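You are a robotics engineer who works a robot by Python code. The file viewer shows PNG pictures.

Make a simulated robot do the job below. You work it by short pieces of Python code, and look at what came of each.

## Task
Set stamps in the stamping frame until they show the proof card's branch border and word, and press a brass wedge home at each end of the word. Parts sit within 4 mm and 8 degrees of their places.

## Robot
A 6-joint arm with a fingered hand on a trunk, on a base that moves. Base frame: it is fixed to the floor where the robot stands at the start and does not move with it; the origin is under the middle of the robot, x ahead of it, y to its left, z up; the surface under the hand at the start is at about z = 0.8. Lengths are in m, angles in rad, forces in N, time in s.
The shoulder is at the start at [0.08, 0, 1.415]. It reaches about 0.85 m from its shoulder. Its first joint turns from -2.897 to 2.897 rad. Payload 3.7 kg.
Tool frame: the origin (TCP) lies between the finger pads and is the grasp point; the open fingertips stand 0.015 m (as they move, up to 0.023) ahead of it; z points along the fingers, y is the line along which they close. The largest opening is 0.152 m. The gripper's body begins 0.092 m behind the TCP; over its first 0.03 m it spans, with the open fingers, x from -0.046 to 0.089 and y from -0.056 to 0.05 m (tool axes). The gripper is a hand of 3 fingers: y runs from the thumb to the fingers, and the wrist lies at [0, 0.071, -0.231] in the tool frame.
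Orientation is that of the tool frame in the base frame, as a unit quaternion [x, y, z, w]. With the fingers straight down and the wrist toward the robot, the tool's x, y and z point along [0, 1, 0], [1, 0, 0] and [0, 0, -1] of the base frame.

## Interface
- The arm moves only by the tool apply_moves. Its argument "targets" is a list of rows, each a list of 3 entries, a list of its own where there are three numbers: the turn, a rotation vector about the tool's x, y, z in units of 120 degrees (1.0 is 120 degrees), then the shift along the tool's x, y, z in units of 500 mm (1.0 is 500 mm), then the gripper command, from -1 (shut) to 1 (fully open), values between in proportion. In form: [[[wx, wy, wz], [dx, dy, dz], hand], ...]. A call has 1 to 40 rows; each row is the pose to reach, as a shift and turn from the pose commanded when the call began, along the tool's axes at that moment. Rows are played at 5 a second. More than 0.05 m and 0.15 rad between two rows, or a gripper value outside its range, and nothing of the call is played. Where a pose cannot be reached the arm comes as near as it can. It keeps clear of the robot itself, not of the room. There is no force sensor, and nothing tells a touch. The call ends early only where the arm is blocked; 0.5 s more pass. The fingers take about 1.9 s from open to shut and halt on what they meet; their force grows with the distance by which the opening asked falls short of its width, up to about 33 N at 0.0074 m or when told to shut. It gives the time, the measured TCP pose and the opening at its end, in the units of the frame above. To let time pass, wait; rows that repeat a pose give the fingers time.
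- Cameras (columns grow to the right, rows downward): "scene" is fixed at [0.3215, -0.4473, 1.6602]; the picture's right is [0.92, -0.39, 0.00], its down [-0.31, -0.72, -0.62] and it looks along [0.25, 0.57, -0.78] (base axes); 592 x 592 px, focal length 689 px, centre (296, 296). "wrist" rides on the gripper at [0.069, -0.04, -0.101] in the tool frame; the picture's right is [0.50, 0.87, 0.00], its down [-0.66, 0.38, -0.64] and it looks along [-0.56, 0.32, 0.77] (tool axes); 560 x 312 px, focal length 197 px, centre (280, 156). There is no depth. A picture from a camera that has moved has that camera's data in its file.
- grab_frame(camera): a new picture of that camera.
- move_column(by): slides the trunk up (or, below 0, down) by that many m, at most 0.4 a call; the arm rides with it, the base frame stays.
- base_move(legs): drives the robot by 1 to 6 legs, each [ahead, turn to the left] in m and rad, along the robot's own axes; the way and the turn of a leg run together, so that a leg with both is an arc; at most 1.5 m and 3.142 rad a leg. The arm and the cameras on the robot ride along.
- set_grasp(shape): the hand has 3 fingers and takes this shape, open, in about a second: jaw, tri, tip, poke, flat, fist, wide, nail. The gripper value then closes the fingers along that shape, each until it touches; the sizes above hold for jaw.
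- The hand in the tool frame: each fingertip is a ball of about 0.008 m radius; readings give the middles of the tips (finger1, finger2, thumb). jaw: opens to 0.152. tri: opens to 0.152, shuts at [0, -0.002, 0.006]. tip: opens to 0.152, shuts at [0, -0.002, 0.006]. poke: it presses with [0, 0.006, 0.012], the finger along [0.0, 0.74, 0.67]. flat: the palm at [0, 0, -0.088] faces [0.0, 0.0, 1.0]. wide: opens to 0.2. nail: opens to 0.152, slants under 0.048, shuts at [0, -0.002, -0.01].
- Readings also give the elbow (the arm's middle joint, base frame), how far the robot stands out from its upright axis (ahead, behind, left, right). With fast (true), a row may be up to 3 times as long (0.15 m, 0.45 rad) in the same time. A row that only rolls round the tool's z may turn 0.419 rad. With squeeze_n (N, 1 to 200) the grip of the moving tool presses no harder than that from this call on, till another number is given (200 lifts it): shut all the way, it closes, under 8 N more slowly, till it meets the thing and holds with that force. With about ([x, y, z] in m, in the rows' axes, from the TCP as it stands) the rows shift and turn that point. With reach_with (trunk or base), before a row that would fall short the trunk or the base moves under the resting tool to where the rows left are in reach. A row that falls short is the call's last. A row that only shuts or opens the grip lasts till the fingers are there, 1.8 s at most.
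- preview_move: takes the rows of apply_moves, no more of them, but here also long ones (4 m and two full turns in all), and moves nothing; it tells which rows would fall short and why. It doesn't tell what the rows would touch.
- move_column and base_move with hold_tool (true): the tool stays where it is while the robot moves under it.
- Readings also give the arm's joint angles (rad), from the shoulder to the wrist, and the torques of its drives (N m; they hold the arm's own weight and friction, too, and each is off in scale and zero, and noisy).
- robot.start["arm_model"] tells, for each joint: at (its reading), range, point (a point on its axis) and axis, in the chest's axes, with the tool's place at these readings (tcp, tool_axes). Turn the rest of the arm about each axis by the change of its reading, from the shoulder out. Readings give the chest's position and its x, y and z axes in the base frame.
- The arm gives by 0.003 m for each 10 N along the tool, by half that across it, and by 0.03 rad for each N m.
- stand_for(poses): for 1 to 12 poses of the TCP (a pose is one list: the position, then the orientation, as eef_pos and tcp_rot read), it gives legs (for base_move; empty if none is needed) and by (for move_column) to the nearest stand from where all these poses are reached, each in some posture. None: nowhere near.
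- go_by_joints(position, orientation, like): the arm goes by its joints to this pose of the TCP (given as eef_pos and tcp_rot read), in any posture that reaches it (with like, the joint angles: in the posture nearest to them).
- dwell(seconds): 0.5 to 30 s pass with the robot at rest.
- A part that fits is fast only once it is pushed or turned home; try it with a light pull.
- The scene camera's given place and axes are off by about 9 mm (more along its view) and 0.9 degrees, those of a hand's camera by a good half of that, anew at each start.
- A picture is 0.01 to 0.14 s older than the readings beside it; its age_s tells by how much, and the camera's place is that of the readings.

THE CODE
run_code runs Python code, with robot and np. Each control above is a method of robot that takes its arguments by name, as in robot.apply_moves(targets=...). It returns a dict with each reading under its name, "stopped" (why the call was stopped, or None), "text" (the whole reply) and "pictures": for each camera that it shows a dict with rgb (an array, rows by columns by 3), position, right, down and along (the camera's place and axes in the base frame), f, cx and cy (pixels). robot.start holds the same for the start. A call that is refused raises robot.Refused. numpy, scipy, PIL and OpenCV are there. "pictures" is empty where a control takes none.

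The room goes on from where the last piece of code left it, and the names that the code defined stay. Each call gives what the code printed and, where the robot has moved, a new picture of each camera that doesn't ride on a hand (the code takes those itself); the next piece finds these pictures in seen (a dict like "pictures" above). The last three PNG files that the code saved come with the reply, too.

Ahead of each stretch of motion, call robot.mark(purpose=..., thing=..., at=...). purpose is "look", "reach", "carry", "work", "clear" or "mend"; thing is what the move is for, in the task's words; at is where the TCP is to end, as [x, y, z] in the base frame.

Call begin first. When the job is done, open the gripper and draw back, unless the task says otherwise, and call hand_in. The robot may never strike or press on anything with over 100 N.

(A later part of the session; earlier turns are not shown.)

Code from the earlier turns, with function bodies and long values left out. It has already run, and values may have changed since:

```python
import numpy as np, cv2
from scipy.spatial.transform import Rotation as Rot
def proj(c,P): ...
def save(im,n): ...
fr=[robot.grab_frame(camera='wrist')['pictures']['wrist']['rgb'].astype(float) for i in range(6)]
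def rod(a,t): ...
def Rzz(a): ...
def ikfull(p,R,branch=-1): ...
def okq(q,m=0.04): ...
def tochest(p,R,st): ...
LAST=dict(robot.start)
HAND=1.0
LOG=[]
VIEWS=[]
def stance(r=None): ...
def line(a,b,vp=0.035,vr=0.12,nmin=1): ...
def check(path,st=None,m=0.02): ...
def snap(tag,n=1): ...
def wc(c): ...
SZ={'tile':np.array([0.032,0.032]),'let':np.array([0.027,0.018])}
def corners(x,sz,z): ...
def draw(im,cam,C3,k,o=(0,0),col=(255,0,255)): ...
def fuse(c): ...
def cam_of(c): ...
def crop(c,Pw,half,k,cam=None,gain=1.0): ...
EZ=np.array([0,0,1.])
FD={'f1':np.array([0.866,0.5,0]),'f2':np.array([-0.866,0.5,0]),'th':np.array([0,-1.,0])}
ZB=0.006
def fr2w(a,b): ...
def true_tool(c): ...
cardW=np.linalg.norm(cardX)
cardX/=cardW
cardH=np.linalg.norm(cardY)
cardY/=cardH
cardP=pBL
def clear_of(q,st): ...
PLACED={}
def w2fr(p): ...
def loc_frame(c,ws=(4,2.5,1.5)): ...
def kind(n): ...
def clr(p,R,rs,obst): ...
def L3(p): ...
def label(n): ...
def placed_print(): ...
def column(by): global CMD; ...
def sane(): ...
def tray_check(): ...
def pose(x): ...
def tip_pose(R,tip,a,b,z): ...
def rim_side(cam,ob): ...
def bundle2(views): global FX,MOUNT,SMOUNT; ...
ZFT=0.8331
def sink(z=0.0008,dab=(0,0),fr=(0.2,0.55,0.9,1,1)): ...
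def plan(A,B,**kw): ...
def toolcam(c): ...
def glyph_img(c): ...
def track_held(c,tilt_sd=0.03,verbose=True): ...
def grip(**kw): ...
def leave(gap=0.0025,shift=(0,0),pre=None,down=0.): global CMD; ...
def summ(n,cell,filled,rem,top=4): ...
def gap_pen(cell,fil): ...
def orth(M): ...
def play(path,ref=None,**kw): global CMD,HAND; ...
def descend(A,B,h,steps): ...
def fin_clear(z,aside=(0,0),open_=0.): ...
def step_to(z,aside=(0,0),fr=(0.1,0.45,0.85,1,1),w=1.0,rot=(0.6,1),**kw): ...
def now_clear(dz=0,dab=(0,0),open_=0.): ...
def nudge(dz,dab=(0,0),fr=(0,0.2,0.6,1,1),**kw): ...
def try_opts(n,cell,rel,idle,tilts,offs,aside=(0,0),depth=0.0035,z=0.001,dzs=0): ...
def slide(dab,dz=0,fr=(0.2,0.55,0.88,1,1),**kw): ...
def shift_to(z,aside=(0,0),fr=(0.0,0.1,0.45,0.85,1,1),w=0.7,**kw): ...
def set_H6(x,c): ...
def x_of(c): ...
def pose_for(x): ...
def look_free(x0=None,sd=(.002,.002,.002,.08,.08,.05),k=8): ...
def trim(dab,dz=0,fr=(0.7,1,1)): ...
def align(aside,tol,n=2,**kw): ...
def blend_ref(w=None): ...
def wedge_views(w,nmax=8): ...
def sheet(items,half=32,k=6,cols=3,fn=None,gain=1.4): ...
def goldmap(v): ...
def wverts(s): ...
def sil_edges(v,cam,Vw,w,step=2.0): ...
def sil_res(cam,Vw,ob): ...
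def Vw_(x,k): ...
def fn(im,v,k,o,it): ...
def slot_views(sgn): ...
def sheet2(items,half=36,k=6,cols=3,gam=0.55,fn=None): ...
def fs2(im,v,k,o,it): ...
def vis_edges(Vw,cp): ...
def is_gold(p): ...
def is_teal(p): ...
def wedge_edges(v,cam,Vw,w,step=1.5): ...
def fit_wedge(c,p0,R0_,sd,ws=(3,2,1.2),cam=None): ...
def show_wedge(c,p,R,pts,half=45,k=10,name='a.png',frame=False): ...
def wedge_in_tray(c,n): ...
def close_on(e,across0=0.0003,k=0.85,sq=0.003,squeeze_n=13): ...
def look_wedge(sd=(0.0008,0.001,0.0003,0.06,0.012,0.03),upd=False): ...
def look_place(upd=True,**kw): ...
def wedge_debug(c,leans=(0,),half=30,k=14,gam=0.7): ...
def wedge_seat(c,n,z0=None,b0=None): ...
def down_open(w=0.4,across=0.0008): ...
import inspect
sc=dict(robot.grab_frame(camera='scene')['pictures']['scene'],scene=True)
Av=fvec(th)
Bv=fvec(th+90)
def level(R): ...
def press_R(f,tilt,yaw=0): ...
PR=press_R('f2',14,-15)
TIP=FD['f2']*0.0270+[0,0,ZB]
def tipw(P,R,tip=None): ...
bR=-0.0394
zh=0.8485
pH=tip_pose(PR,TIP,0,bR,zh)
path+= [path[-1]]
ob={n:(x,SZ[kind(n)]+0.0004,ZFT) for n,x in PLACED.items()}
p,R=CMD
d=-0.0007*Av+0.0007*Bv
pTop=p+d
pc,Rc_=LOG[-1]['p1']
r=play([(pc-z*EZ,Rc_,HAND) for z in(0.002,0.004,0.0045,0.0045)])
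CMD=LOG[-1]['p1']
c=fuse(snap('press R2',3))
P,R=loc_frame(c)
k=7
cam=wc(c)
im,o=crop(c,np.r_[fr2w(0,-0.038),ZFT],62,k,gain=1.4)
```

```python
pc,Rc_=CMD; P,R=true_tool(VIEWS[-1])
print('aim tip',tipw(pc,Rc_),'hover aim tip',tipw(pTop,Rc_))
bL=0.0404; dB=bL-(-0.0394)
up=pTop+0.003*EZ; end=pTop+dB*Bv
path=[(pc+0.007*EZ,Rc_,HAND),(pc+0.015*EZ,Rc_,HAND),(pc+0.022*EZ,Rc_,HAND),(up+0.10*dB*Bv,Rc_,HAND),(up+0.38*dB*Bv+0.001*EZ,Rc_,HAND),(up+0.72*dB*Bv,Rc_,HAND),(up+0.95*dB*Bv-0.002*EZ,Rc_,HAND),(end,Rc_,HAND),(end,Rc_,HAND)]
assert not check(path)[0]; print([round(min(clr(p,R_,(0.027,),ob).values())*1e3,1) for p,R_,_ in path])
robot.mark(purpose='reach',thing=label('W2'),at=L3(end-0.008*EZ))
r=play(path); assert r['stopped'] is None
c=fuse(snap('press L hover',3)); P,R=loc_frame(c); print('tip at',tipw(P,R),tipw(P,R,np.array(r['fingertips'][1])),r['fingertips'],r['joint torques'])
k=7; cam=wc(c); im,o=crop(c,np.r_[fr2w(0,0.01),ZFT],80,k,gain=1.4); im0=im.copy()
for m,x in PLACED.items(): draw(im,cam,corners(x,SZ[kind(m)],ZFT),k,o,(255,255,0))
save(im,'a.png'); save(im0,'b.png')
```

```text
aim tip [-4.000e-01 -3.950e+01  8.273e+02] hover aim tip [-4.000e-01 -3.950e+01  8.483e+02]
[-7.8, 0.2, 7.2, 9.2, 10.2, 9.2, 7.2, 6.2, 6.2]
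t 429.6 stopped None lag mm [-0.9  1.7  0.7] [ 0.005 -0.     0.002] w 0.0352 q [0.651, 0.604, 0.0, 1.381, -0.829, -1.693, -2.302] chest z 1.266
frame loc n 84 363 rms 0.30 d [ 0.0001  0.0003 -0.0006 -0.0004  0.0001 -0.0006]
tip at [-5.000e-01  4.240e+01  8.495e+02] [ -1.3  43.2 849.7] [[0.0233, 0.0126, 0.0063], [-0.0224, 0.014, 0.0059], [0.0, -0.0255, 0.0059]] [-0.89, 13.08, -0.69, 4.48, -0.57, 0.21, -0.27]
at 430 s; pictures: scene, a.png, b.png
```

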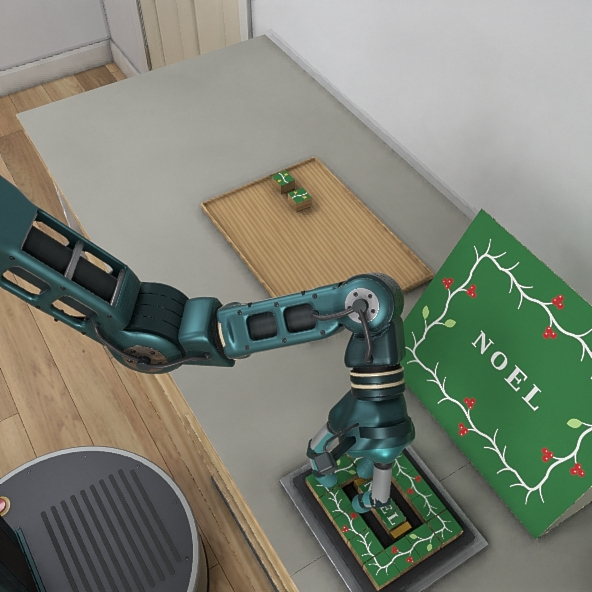

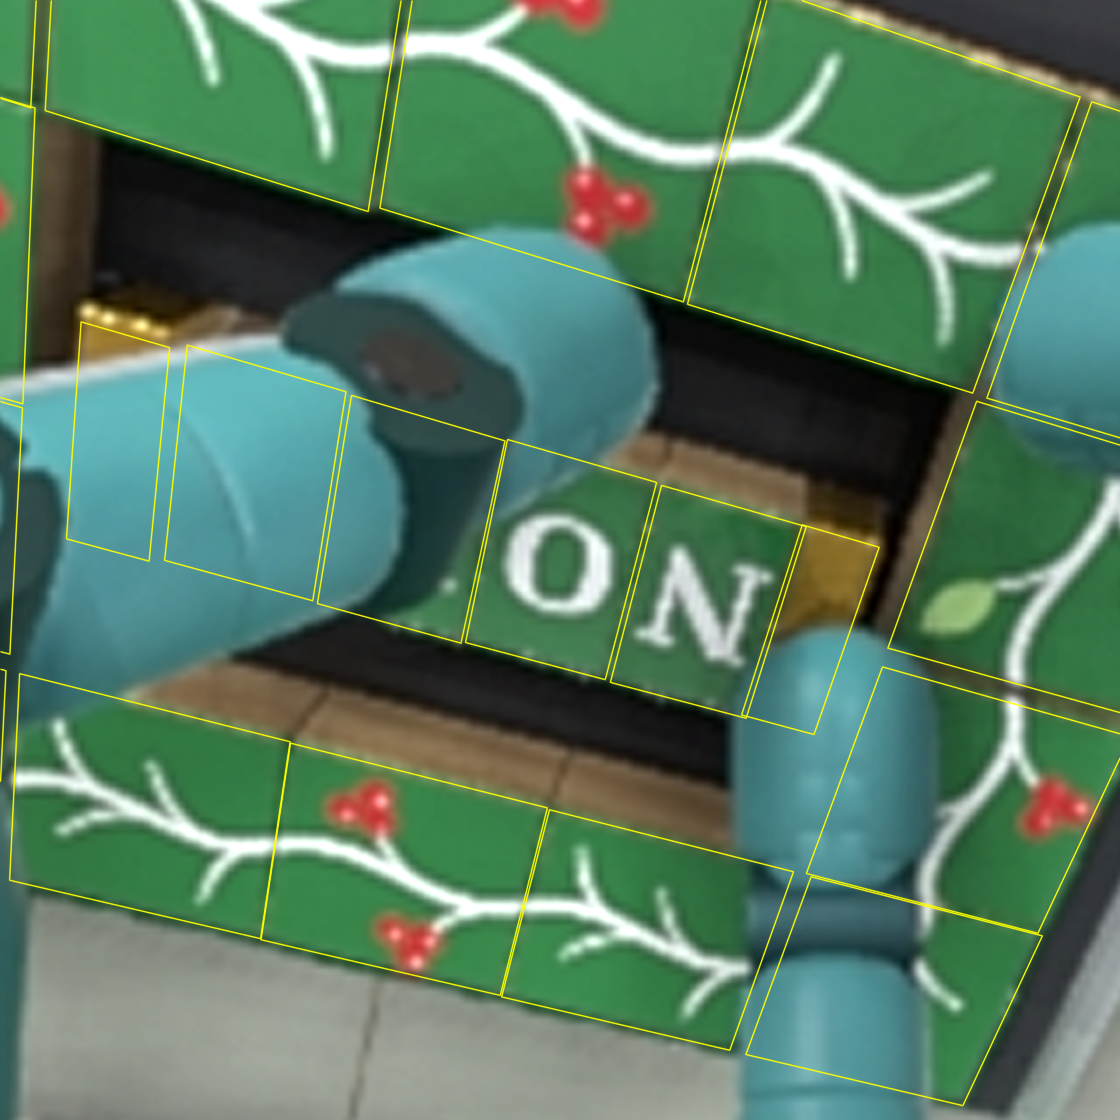

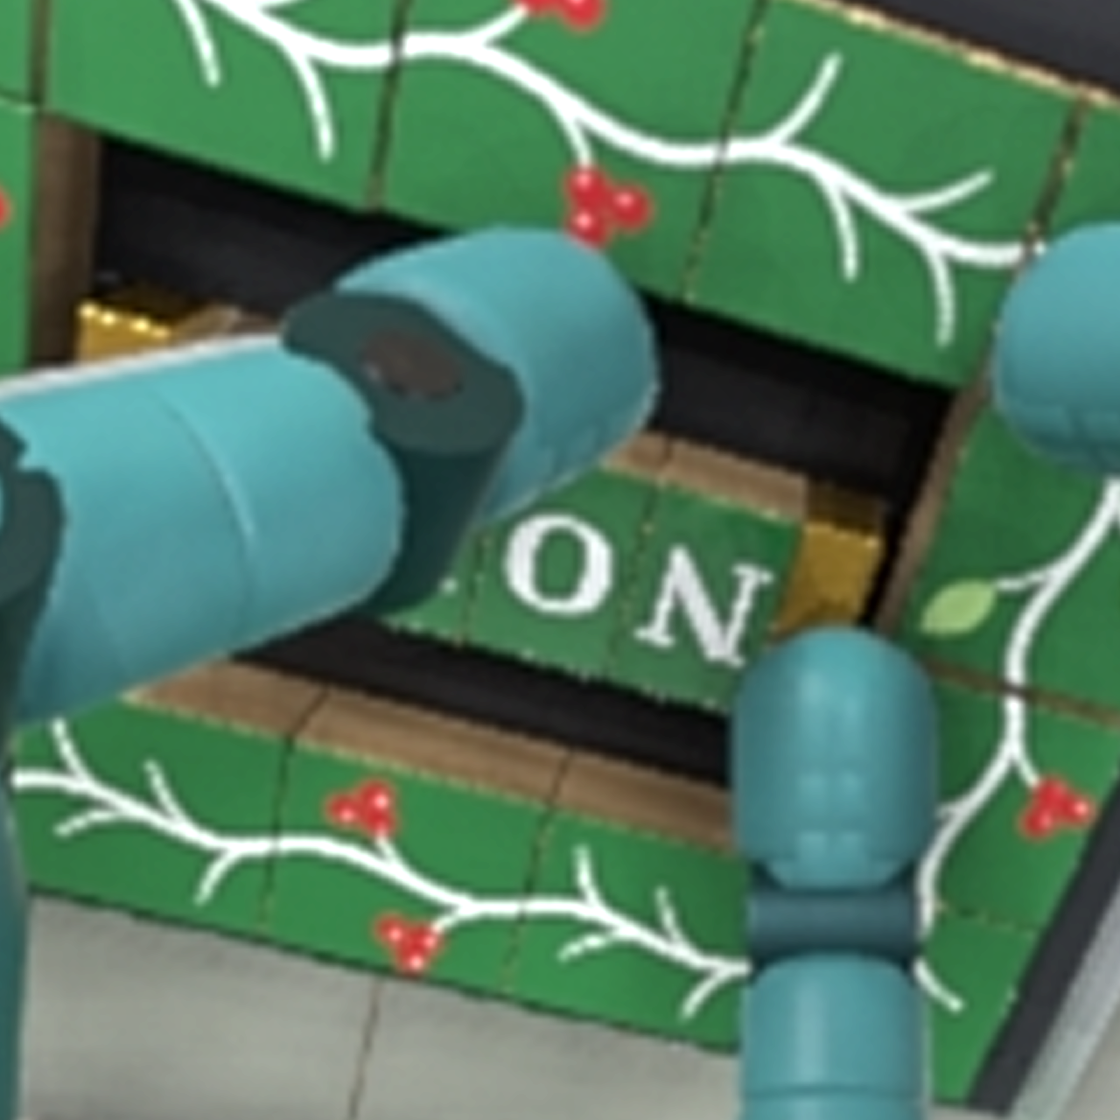

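```python
c_hL=c
p,R=CMD; d=0.0004*Av-0.0016*Bv
robot.mark(purpose='work',thing=label('W2'),at=L3(p+d-0.009*EZ))
r=play([(p+d-z*EZ,R,HAND) for z in(0.0015,0.004,0.0055,0.0055)])
c=fuse(snap('press L near',3)); P,R=loc_frame(c); print('tip at',tipw(P,R),tipw(P,R,np.array(r['fingertips'][1])),r['fingertips'],r['joint torques'])
```

```text
t 430.4 stopped None lag mm [0.2 2.5 1.5] [0.002 0.    0.001] w 0.0352 q [0.653, 0.607, 0.0, 1.353, -0.827, -1.677, -2.286] chest z 1.266
frame loc n 80 364 rms 0.29 d [-0.0005  0.0001  0.0002  0.0001 -0.0005 -0.0001]
tip at [8.000e-01 4.080e+01 8.444e+02] [  0.   41.5 844.6] [[0.0233, 0.0126, 0.0063], [-0.0224, 0.014, 0.0059], [0.0, -0.0255, 0.0059]] [-0.7, 12.98, -0.85, 4.74, -0.54, 0.29, -0.2]
at 430 s; pictures: scene
```

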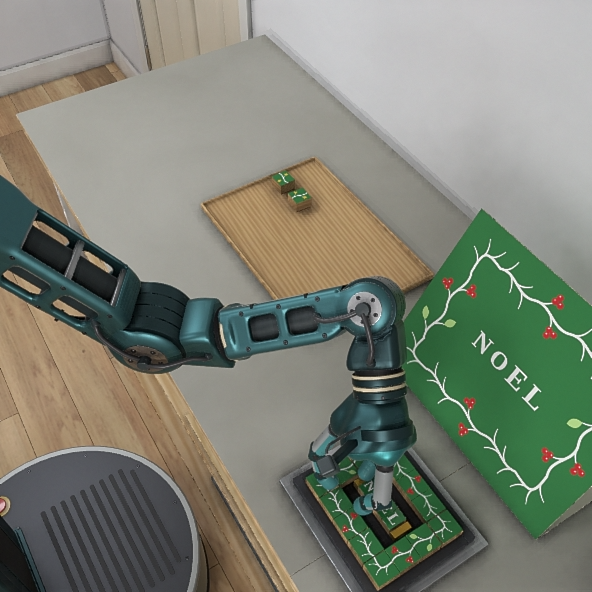

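```python
p,R=CMD; pTopL=p-0.0003*Bv
r=play([(pTopL-z*EZ,R,HAND) for z in(0.003,0.0065,0.010,0.013,0.015,0.0158,0.0158,0.0158)]); CMD=LOG[-1]['p1']
print(r['fingertips'],r['joint torques'])
c=fuse(snap('press L',3)); P,R=loc_frame(c); print('tips at',[tipw(P,R,np.array(t)).tolist() for t in r['fingertips']])
k=7; cam=wc(c); im,o=crop(c,np.r_[fr2w(0,0.038),ZFT],62,k,gain=1.4)
for m,x in PLACED.items(): draw(im,cam,corners(x,SZ[kind(m)],ZFT),k,o,(255,255,0))
save(im,'a.png')
```

```text
t 432.5 stopped None lag mm [ 2.2 -1.3  9.9] [ 0.008 -0.012  0.007] w 0.0346 q [0.656, 0.602, 0.0, 1.332, -0.822, -1.648, -2.257] chest z 1.2648
[[0.0233, 0.0126, 0.0063], [-0.0171, 0.0101, 0.0041], [0.0, -0.0255, 0.0059]] [-0.12, 5.26, -0.86, -0.22, 0.83, -0.31, -0.12]
frame loc n 72 363 rms 0.31 d [ 0.0004 -0.0001  0.0004 -0.0017  0.0016 -0.0005]
tips at [[-42.6, 47.9, 846.9], [-4.1, 36.7, 841.4], [-27.9, 5.7, 847.7]]
at 432 s; pictures: scene, a.png
```

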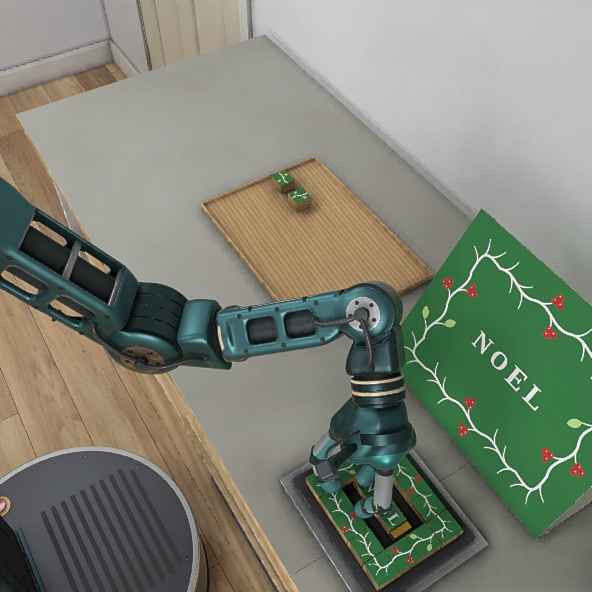

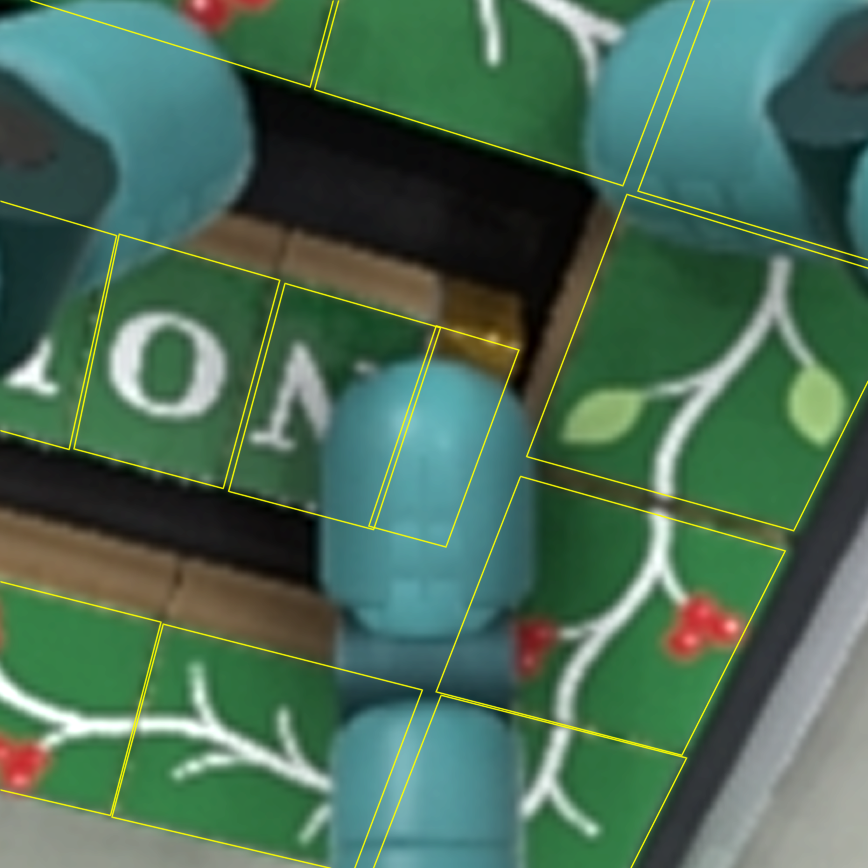

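```python
print({n:(w2fr(PLACED[n])*1e3).round(1).tolist() for n in PLACED if w2fr(PLACED[n])[1]>0.02 and abs(w2fr(PLACED[n])[0])<0.03})
pc,Rc_=CMD
PR2=Rzz(np.radians(-14))@Rc_
t0=pc+Rc_@TIP                       # aim of the tip as I count it
tgt=t0+0.0175*EZ+0.0012*Av+0.0012*Bv
print(tipw(pc,Rc_))
path=[(pc+0.006*EZ,Rc_,HAND),(pc+0.013*EZ,Rc_,HAND),(pc+0.017*EZ,Rc_,HAND)]
for s in(0.35,0.8,1,1):
    Rs=Rzz(np.radians(-14*s))@Rc_; ts=t0+0.0175*EZ+s*(0.0012*Av+0.0012*Bv); path.append((ts-Rs@TIP,Rs,HAND))
assert not check(path)[0]; print(clear_of(check(path)[1][-1],stance())[0])
robot.mark(purpose='mend',thing=label('W2'),at=L3(path[-1][0]-0.004*EZ))
r=play(path); assert r['stopped'] is None; aimL=LOG[-1]['p1']
c=fuse(snap('press L near2',3)); P,R=loc_frame(c); print('tip at',tipw(P,R),tipw(P,R,np.array(r['fingertips'][1])),r['fingertips'],r['joint torques'])
k=7; cam=wc(c); im,o=crop(c,np.r_[fr2w(0,0.038),ZFT],62,k,gain=1.4)
for m,x in PLACED.items(): draw(im,cam,corners(x,SZ[kind(m)],ZFT),k,o,(255,255,0))
save(im,'a.png')
```

```text
{'N': [0.2, 26.7], 'B2': [17.1, 63.7], 'F1': [-16.5, 63.5], 'W2': [0.0, 38.8]}
[  0.   39.2 827.4]
0.11470493340934261
t 434.4 stopped None lag mm [ 1.7 -1.  -1.1] [-0.    -0.004  0.004] w 0.0359 q [0.654, 0.681, 0.0, 1.22, -0.874, -1.808, -2.082] chest z 1.2658
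frame loc n 75 378 rms 0.34 d [ 0.0004 -0.0002 -0.0006 -0.0001  0.001  -0.001 ]
tip at [  2.   40.1 845.3] [  3.1  40.8 844. ] [[0.0233, 0.0126, 0.0063], [-0.0243, 0.0147, 0.007], [0.0, -0.0255, 0.0059]] [-0.82, 14.68, -0.67, 3.85, -0.57, 0.1, -0.2]
at 434 s; pictures: scene, a.png
```

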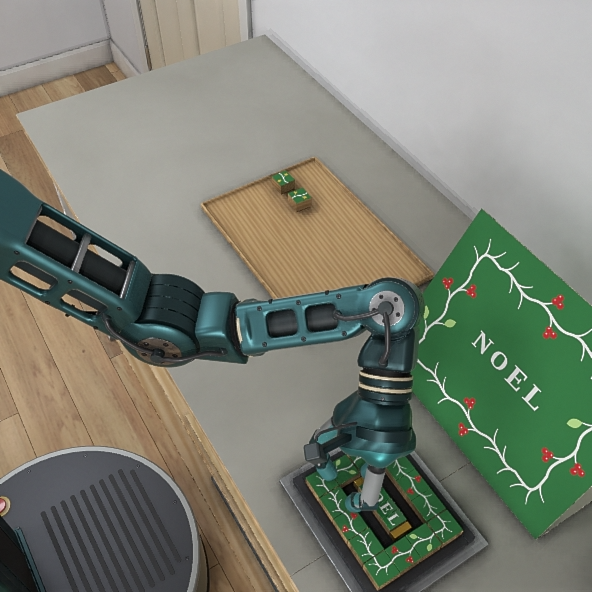

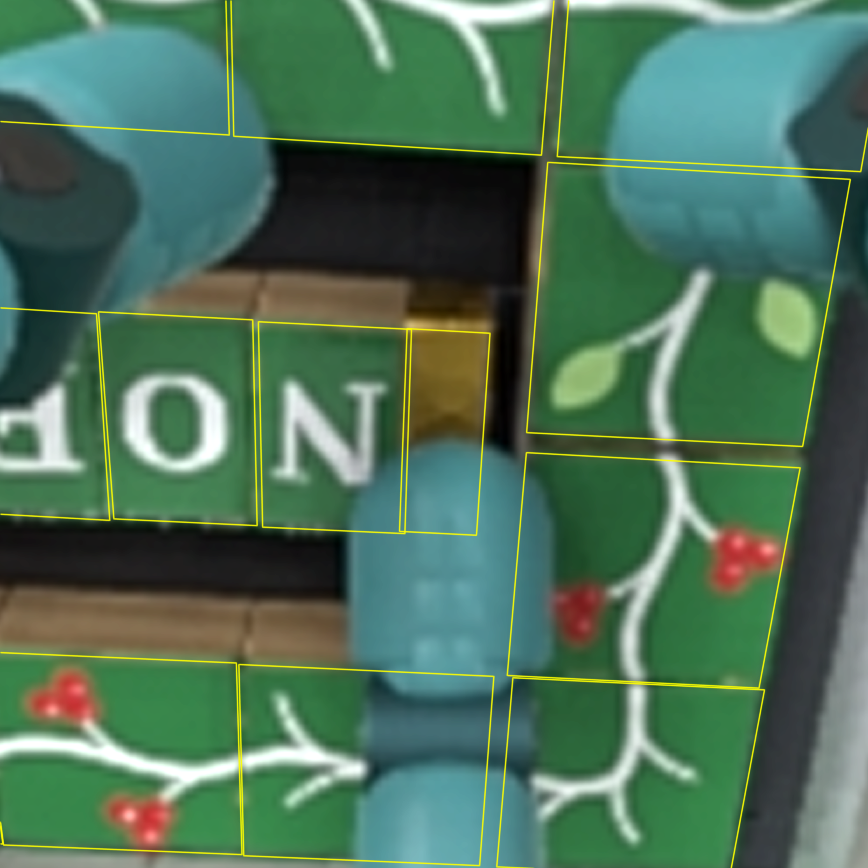

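```python
p,R=aimL; CMD=aimL; pTopL=p+0.0003*Bv
robot.mark(purpose='work',thing=label('W2'),at=L3(p-0.004*EZ))
r=play([(pTopL-z*EZ,R,HAND) for z in(0.0025,0.005,0.0075,0.0095,0.0115,0.0115)]); CMD=LOG[-1]['p1']
print(r['fingertips'],r['joint torques'])
c=fuse(snap('press L2',3)); P,R=loc_frame(c); print('tips at',[tipw(P,R,np.array(t)).tolist() for t in r['fingertips']])
k=7; cam=wc(c); im,o=crop(c,np.r_[fr2w(0,0.038),ZFT],62,k,gain=1.4)
for m,x in PLACED.items(): draw(im,cam,corners(x,SZ[kind(m)],ZFT),k,o,(255,255,0))
save(im,'a.png')
```

```text
t 436.1 stopped None lag mm [3.5 0.3 5.4] [-0.002 -0.016  0.002] w 0.0349 q [0.653, 0.675, 0.0, 1.203, -0.866, -1.789, -2.058] chest z 1.2653
[[0.0233, 0.0126, 0.0063], [-0.0198, 0.0119, 0.005], [0.0, -0.0255, 0.0059]] [0.45, 9.16, -0.72, 1.65, -0.19, -0.37, -0.41]
frame loc n 76 387 rms 0.33 d [ 0.0002 -0.0004  0.     -0.0003  0.0011 -0.    ]
tips at [[-36.8, 60.5, 848.1], [0.9, 40.8, 841.1], [-32.6, 16.1, 848.5]]
at 436 s; pictures: scene, a.png
```

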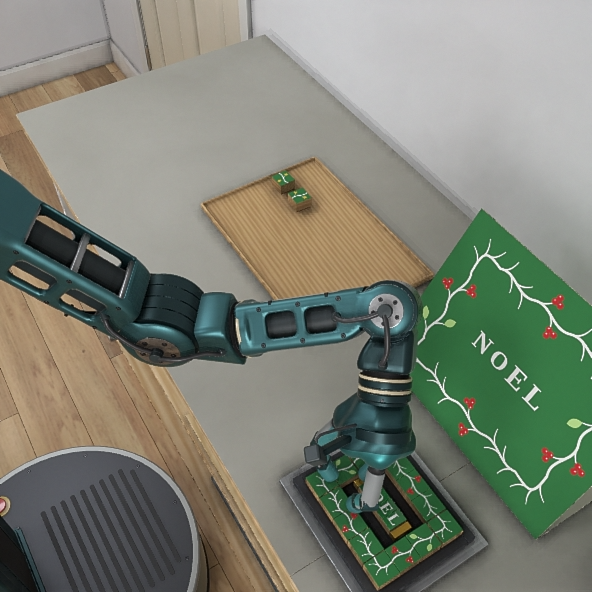

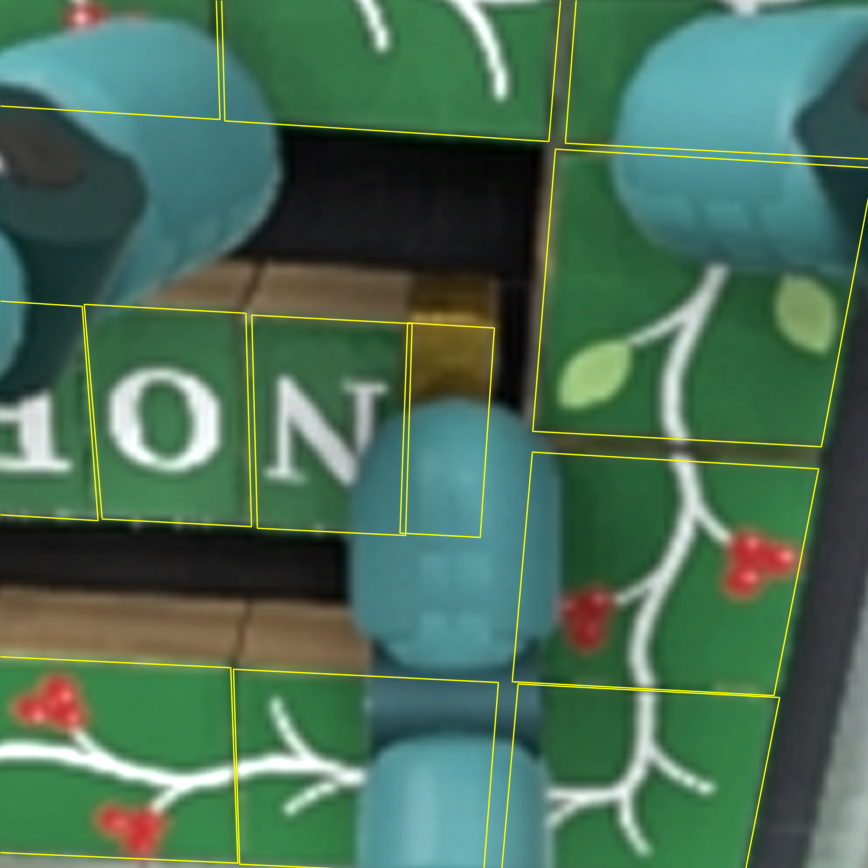

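```python
pc,Rc_=CMD
r=play([(pc-z*EZ,Rc_,HAND) for z in(0.002,0.004,0.005,0.005)]); CMD=LOG[-1]['p1']
print(r['fingertips'],r['joint torques'])
c=fuse(snap('press L3',3)); P,R=loc_frame(c); print('tips at',[tipw(P,R,np.array(t)).tolist() for t in r['fingertips']])
k=7; cam=wc(c); im,o=crop(c,np.r_[fr2w(0,0.038),ZFT],62,k,gain=1.4)
for m,x in PLACED.items(): draw(im,cam,corners(x,SZ[kind(m)],ZFT),k,o,(255,255,0))
save(im,'a.png')
```

```text
t 437.4 stopped None lag mm [ 3.9  0.1 10.3] [-0.003 -0.023  0.   ] w 0.0352 q [0.653, 0.677, 0.0, 1.197, -0.862, -1.782, -2.051] chest z 1.2638
[[0.0233, 0.0126, 0.0063], [-0.0194, 0.0107, 0.0049], [0.0, -0.0255, 0.0059]] [0.99, 5.96, -0.65, -0.09, 0.28, -0.19, -0.19]
frame loc n 76 387 rms 0.34 d [-0.0003 -0.0001  0.0005 -0.001   0.0001  0.0006]
tips at [[-35.8, 60.6, 847.2], [1.1, 40.0, 840.8], [-31.6, 16.1, 847.8]]
at 437 s; pictures: scene, a.png
```

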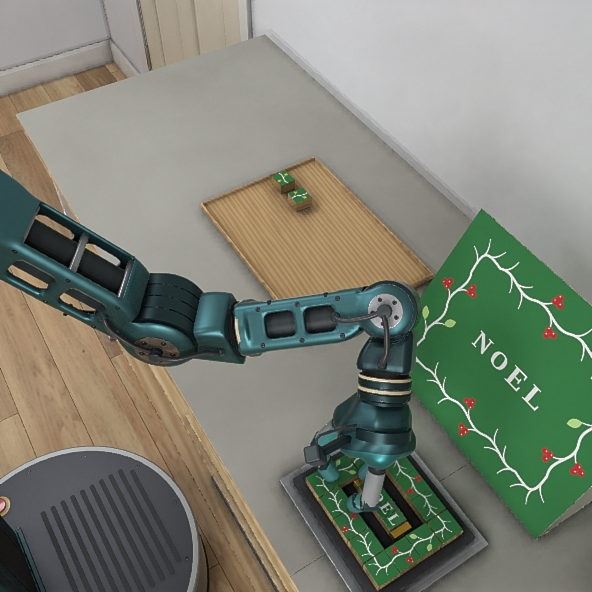

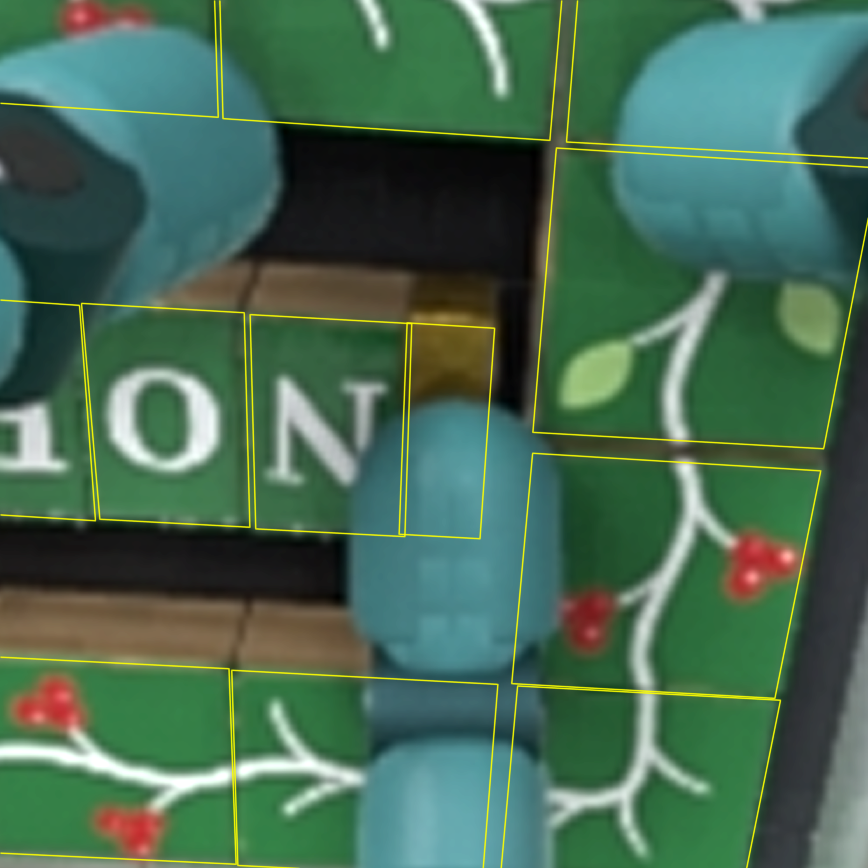

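```python
pc,Rc_=CMD
pe=pc-0.10*Av+0.07*Bv+0.135*EZ; Re=level(Rc_)
path,bad=plan(CMD,(pe,Re),up=0.04,down=0.001,h0=HAND,h1=1.0,hspan=(0.4,1.0))
print(len(path),bad,[(round(p[2],3),round(h,2)) for p,_,h in path])
assert not bad
robot.mark(purpose='clear',thing='stamping frame',at=L3(pe))
r=play(path); assert r['stopped'] is None
print(r['grip_width'],r['eef_pos'])
c=fuse(snap('final',4)); save(cv2.resize(c['rgb'],None,fx=2.5,fy=2.5,interpolation=cv2.INTER_CUBIC),'a.png')
fr=[robot.grab_frame(camera='scene')['pictures']['scene'] for i in range(4)]
sc=dict(fr[-1],scene=True); sc['rgb']=np.mean([f['rgb'] for f in fr],0).round().astype(np.uint8)
im,o=crop(sc,np.r_[fr2w(0,0),ZFT],100,5.5); save(im,'b.png')
```

```text
plan rows 18 card 0.108 low(mid) 0.844 elbow 0.946 bad [15, 16, 17] qend [ 0.76  0.52  0.    2.19 -0.9  -2.24 -2.6 ]
19 [15, 16, 17] [(np.float64(0.845), np.float64(-0.53)), (np.float64(0.858), np.float64(-0.53)), (np.float64(0.874), np.float64(-0.53)), (np.float64(0.888), np.float64(-0.53)), (np.float64(0.9), np.float64(-0.53)), (np.float64(0.899), np.float64(-0.53)), (np.float64(0.894), np.float64(-0.53)), (np.float64(0.891), np.float64(-0.41)), (np.float64(0.893), np.float64(-0.27)), (np.float64(0.906), np.float64(-0.13)), (np.float64(0.925), np.float64(0.01)), (np.float64(0.937), np.float64(0.15)), (np.float64(0.945), np.float64(0.29)), (np.float64(0.953), np.float64(0.44)), (np.float64(0.96), np.float64(0.58)), (np.float64(0.968), np.float64(0.72)), (np.float64(0.974), np.float64(0.86)), (np.float64(0.976), 1.0), (np.float64(0.976), 1.0)]
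Traceback (most recent call last):
  File "code218", line 5, in <module>
    assert not bad
           ^^^^^^^
AssertionError
at 437 s; pictures: none, as the robot has not moved
```

```python
st=stance(); res=[]
for da in(-0.06,-0.10,-0.13):
  for db in(-0.04,0,0.05):
    for yaw in(0,15,30):
      for t in(0,8,16):
        pe=pc+da*Av+db*Bv+0.125*EZ
        Re=rod(np.cross(EZ,-Av),np.radians(t))@Rzz(np.radians(yaw))@level(Rc_)
        q=ikfull(*tochest(pe,Re,st))
        if q is not None and okq(q,0.15): res.append((round(np.degrees(Rot.from_matrix(Rc_.T@Re).magnitude())),da,db,yaw,t,np.round(q,2).tolist()))
for x in sorted(res)[:14]: print(x)
for da,db in((-0.06,0),(-0.1,0),(-0.1,-0.04),(-0.06,-0.04)):
    q=ikfull(*tochest(pc+da*Av+db*Bv+0.125*EZ,Rc_,st)); print(da,db,np.round(q,2),okq(q,0.05))
```

```text
(33, -0.06, -0.04, 30, 0, [0.94, 0.64, 0.0, 1.84, -0.38, -1.85, -2.78])
(37, -0.06, -0.04, 30, 8, [1.0, 0.6, 0.0, 1.92, -0.24, -1.83, -2.71])
(42, -0.13, -0.04, 30, 16, [1.24, 0.49, 0.0, 2.12, 0.02, -1.85, -2.74])
(42, -0.1, -0.04, 30, 16, [1.16, 0.51, 0.0, 2.07, -0.04, -1.82, -2.7])
(42, -0.06, -0.04, 30, 16, [1.07, 0.55, 0.0, 1.99, -0.11, -1.78, -2.64])
-0.06 0 [ 0.73  0.69  0.    1.65 -0.98 -2.03 -2.51] False
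-0.1 0 [ 0.79  0.62  0.    1.8  -0.98 -2.03 -2.6 ] False
-0.1 -0.04 [ 0.85  0.69  0.    1.66 -0.92 -1.95 -2.56] True
-0.06 -0.04 [ 0.79  0.76  0.    1.51 -0.92 -1.94 -2.47] True
at 437 s; pictures: none, as the robot has not moved
```

```python
for da,db,dz,yaw,t in((-0.08,0.10,0.06,0,0),(-0.08,0.10,0.06,15,8),(-0.08,0.10,0.07,20,10),(-0.08,0.10,0.07,30,12),(-0.06,0.08,0.07,15,10),(-0.06,0.08,0.07,25,10),(-0.05,0.06,0.07,10,5)):
    pe=pc+da*Av+db*Bv+dz*EZ; Re=rod(np.cross(EZ,-Av),np.radians(t))@Rzz(np.radians(yaw))@level(Rc_)
    q=ikfull(*tochest(pe,Re,st)); print(da,db,dz,yaw,t,np.round(q,2),okq(q,0.05),round(np.degrees(Rot.from_matrix(Rc_.T@Re).magnitude())),pe.round(3))
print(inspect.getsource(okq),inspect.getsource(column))
```

```text
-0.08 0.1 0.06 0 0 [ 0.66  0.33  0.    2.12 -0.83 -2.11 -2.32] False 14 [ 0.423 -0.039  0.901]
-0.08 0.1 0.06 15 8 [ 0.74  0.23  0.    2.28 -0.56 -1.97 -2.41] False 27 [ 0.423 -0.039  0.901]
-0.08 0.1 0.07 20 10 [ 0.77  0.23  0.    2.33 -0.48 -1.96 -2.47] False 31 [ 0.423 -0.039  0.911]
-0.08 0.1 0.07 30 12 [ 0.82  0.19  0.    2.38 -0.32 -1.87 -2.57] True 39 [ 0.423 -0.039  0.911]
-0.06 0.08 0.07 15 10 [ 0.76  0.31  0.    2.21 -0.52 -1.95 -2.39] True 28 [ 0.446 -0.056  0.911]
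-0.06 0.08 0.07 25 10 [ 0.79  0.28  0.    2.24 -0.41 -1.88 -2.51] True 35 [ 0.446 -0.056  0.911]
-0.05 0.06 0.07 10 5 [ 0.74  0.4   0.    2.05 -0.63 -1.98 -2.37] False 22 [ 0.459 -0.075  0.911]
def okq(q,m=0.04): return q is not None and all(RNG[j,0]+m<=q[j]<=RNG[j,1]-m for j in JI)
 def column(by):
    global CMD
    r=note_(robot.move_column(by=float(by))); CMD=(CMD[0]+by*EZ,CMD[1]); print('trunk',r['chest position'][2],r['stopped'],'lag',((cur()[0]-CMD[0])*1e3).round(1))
at 437 s; pictures: none, as the robot has not moved
```

```python
pe=pc-0.06*Av+0.08*Bv+0.07*EZ; Re=rod(np.cross(EZ,-Av),np.radians(10))@Rzz(np.radians(15))@level(Rc_)
rv=Rot.from_matrix(Rc_.T@Re).as_rotvec(); path=[]
for z,s,g in[(0.007,0,0),(0.018,0,0),(0.032,0.02,0),(0.046,0.10,0.08),(0.056,0.24,0.2),(0.063,0.41,0.34),(0.067,0.59,0.48),(0.069,0.76,0.62),(0.07,0.9,0.76),(0.07,0.98,0.9),(0.07,1,1)]:
    path.append((np.r_[(pc+s*(pe-pc))[:2],pc[2]+z],Rc_@Rot.from_rotvec(rv*s).as_matrix(),HAND+g*(1-HAND)))
bad,qs=check(path); print(bad,[round(clear_of(q,st)[0],3) for q in qs])
print([round(min((p+R_@(FD[f]*(0.076*(h+1)+0.016)/2+[0,0,0.015]))[2] for f in FD)-0.008,3) for p,R_,h in path])
assert not bad
robot.mark(purpose='clear',thing='stamping frame',at=L3(pe+0.10*EZ))
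r=play(path); assert r['stopped'] is None
c_up=fuse(snap('clear',4))
column(0.10)
print(LAST['grip_width'],LAST['eef_pos'])
c=fuse(snap('final',4)); save(cv2.resize(c['rgb'],None,fx=2.5,fy=2.5,interpolation=cv2.INTER_CUBIC),'a.png')
fr=[robot.grab_frame(camera='scene')['pictures']['scene'] for i in range(4)]
sc=dict(fr[-1],scene=True); sc['rgb']=np.mean([f['rgb'] for f in fr],0).round().astype(np.uint8)
im,o=crop(sc,np.r_[fr2w(0,0),ZFT],100,5.5); save(im,'b.png')
save(cv2.resize(c_up['rgb'],None,fx=2.5,fy=2.5,interpolation=cv2.INTER_CUBIC),'c.png')
```

```text
[] [np.float64(0.11), np.float64(0.115), np.float64(0.124), np.float64(0.137), np.float64(0.153), np.float64(0.171), np.float64(0.187), np.float64(0.202), np.float64(0.211), np.float64(0.216), np.float64(0.217)]
[np.float64(0.819), np.float64(0.83), np.float64(0.844), np.float64(0.858), np.float64(0.869), np.float64(0.877), np.float64(0.884), np.float64(0.883), np.float64(0.881), np.float64(0.878), np.float64(0.877)]
t 440.1 stopped None lag mm [ 1.1 -0.   0.8] [ 0.004 -0.     0.002] w 0.1072 q [0.764, 0.298, 0.0, 2.217, -0.518, -1.953, -2.393] chest z 1.2658
trunk 1.3644 None lag [ 0.2 -0.4 -1.5]
0.1519 [0.4466, -0.0568, 1.0095]
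at 442 s; pictures: scene, a.png, b.png, c.png
```

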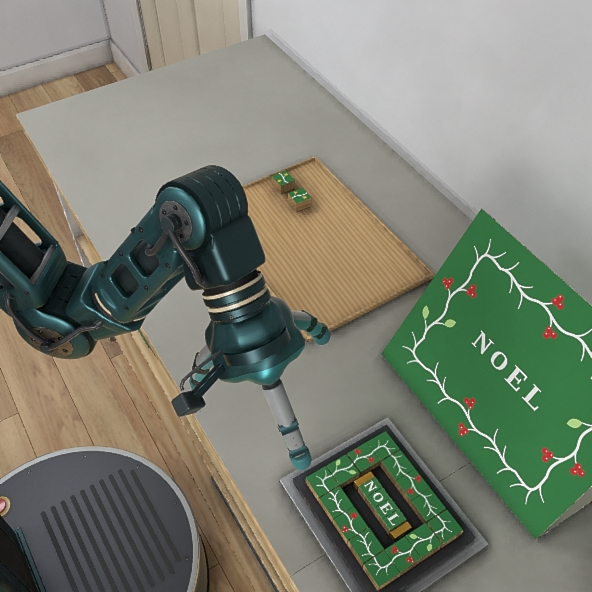

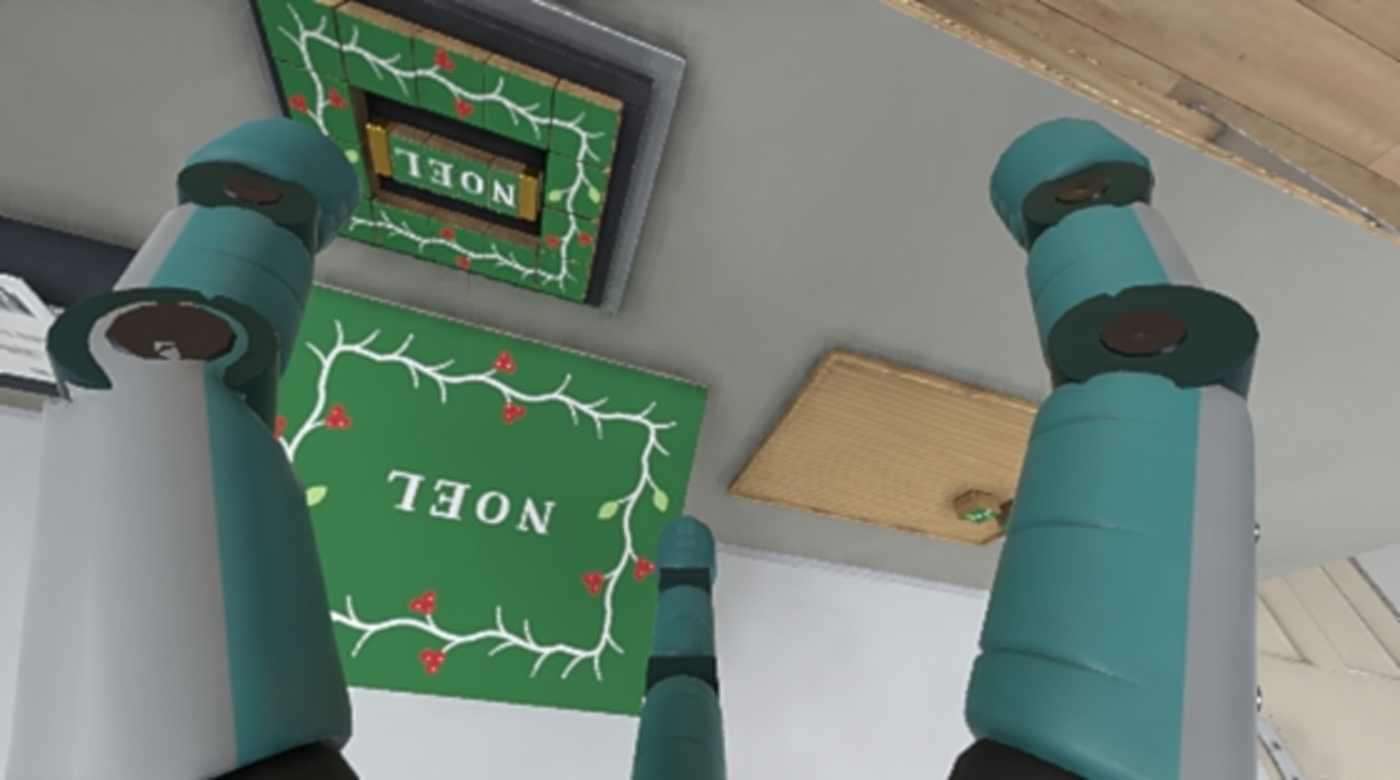

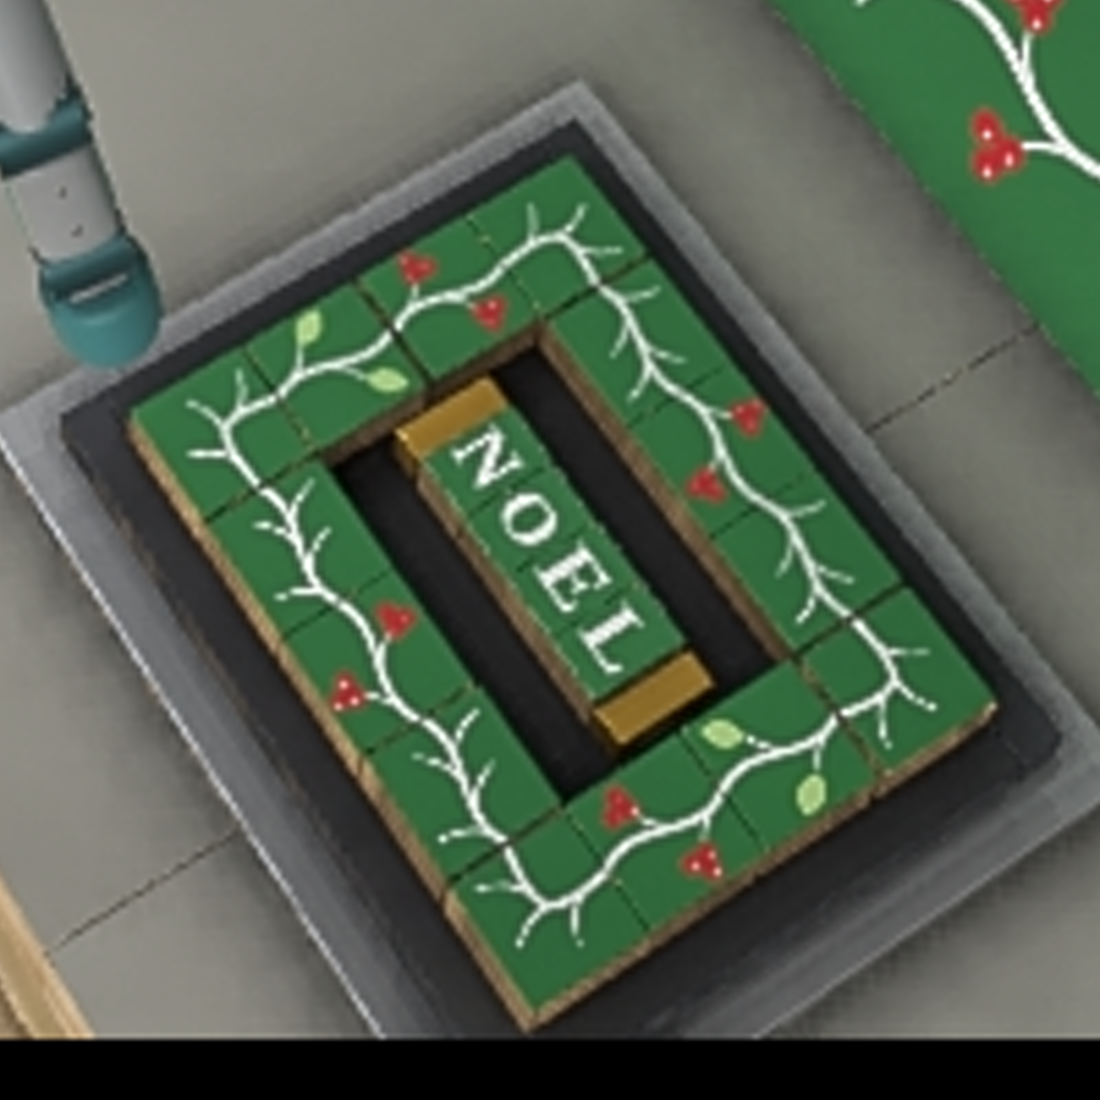

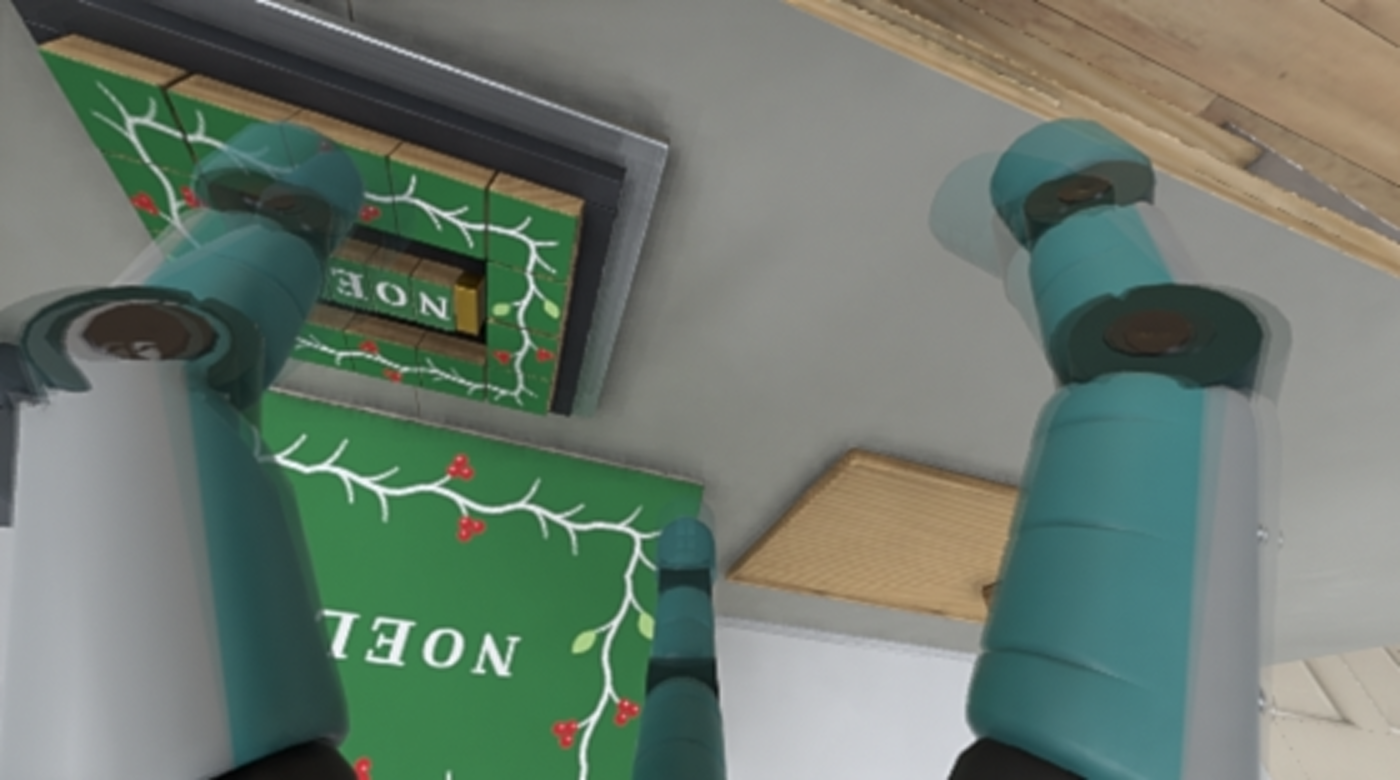

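```python
def rect(c_,cam,O,U,V,W,H,n=700):
    m=int(n*H/W); u=(np.arange(n)+.5)/n-.5; v=.5-(np.arange(m)+.5)/m
    Pw=O+u[None,:,None]*W*U+v[:,None,None]*H*V
    px=proj(cam,Pw.reshape(-1,3)).reshape(m,n,2).astype(np.float32)
    return cv2.remap(c_['rgb'],px[...,0],px[...,1],cv2.INTER_CUBIC)
fr_=rect(sc,cam_of(sc),np.r_[fr2w(0,0),ZFT],-Bv,Av,0.175,0.14)
Oc=cardP+cardX*cardW/2+cardY*cardH/2; sx=1 if cardX@Bv<0 else -1
c1=rect(sc,cam_of(sc),Oc,sx*cardX,cardY,cardW,cardW*0.8)
c2=rect(VIEWS[-1],wc(VIEWS[-1]),Oc,sx*cardX,cardY,cardW,cardW*0.8)
f2=rect(VIEWS[-1],wc(VIEWS[-1]),np.r_[fr2w(0,0),ZFT],-Bv,Av,0.175,0.14)
h_=min(x.shape[0] for x in(fr_,c1,c2,f2))
save(np.vstack([np.hstack([fr_[:h_],c1[:h_]]),np.hstack([f2[:h_],c2[:h_]])]),'a.png')
placed_print(); tray_check()
```

```text
placed: N(0.2,0.9,0.4) O(0.1,1.1,0.3) C2(0.0,0.7,-0.1) E(0.4,1.6,-0.3) C4(0.7,0.5,-0.1) B3(-0.5,0.4,0.4) F2(-0.8,0.4,-0.1) L(0.1,1.9,-0.2) B1(0.3,-0.2,0.2) B4(-0.4,0.3,0.1) P2(0.3,0.6,-0.1) P1(0.2,1.0,0.2) P4(-0.3,-0.5,-0.0) P3(0.4,-1.3,0.1) C3(-0.1,-0.4,0.6) C1(0.2,-0.3,-0.0) B2(1.1,-0.3,-0.2) F1(-1.2,-0.4,0.2) W2(0.0,-0.9,0.0) W1(0.8,0.4,0.0)
not fully seen in place: {}
at 442 s; pictures: a.png
```

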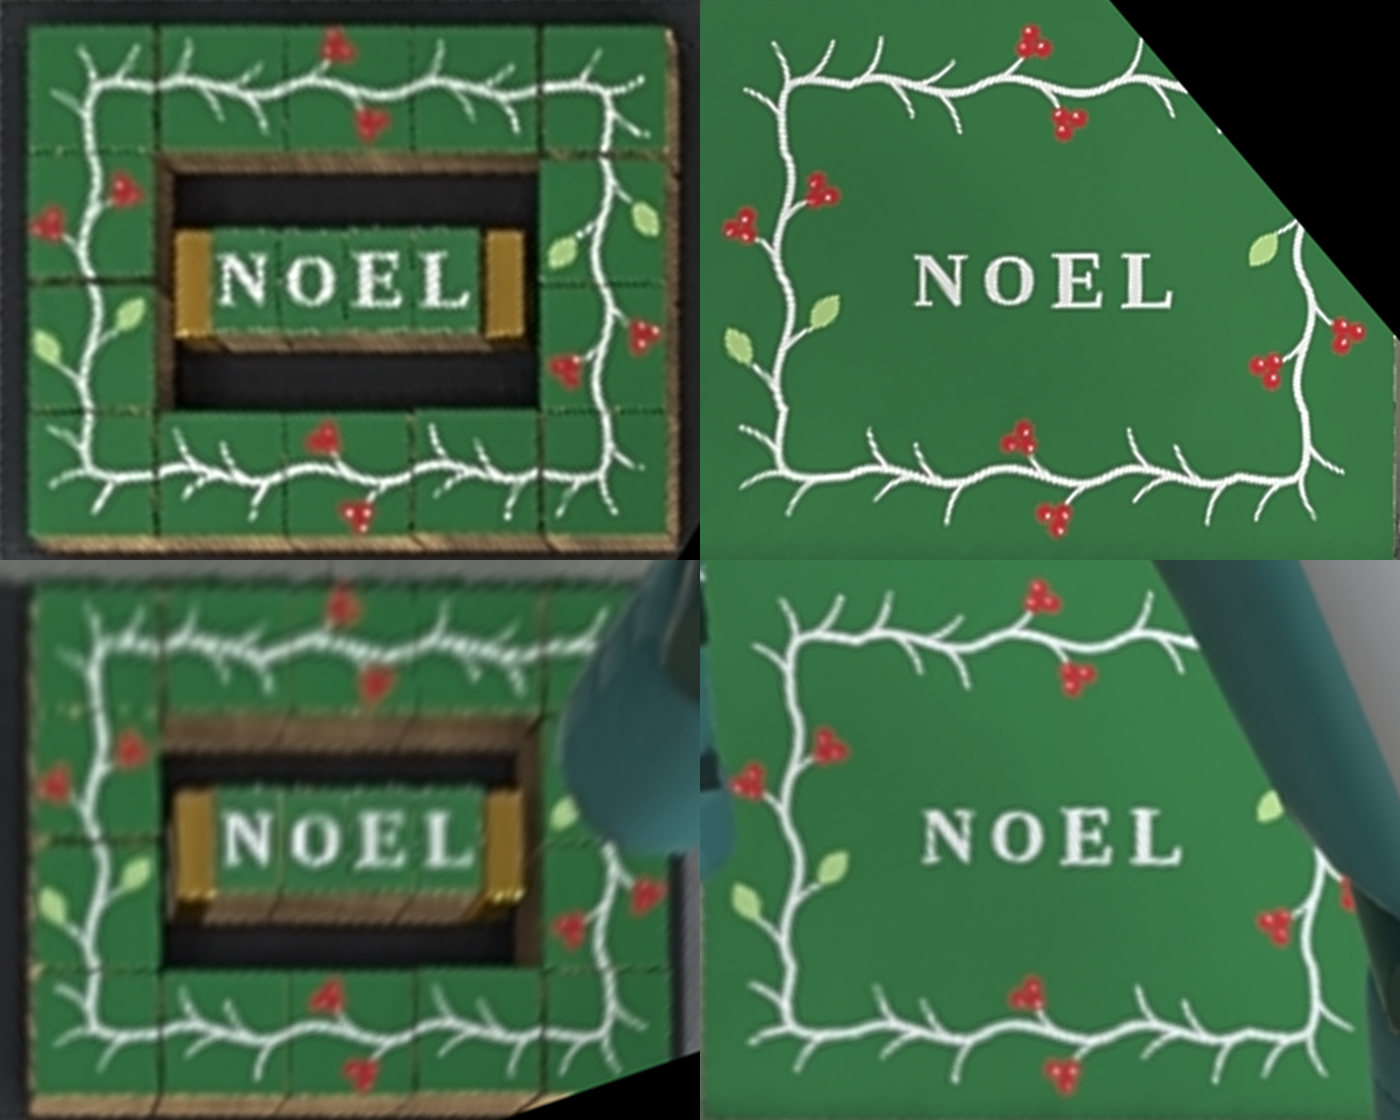

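Request:
hand_in()

```text
Handed in.
```

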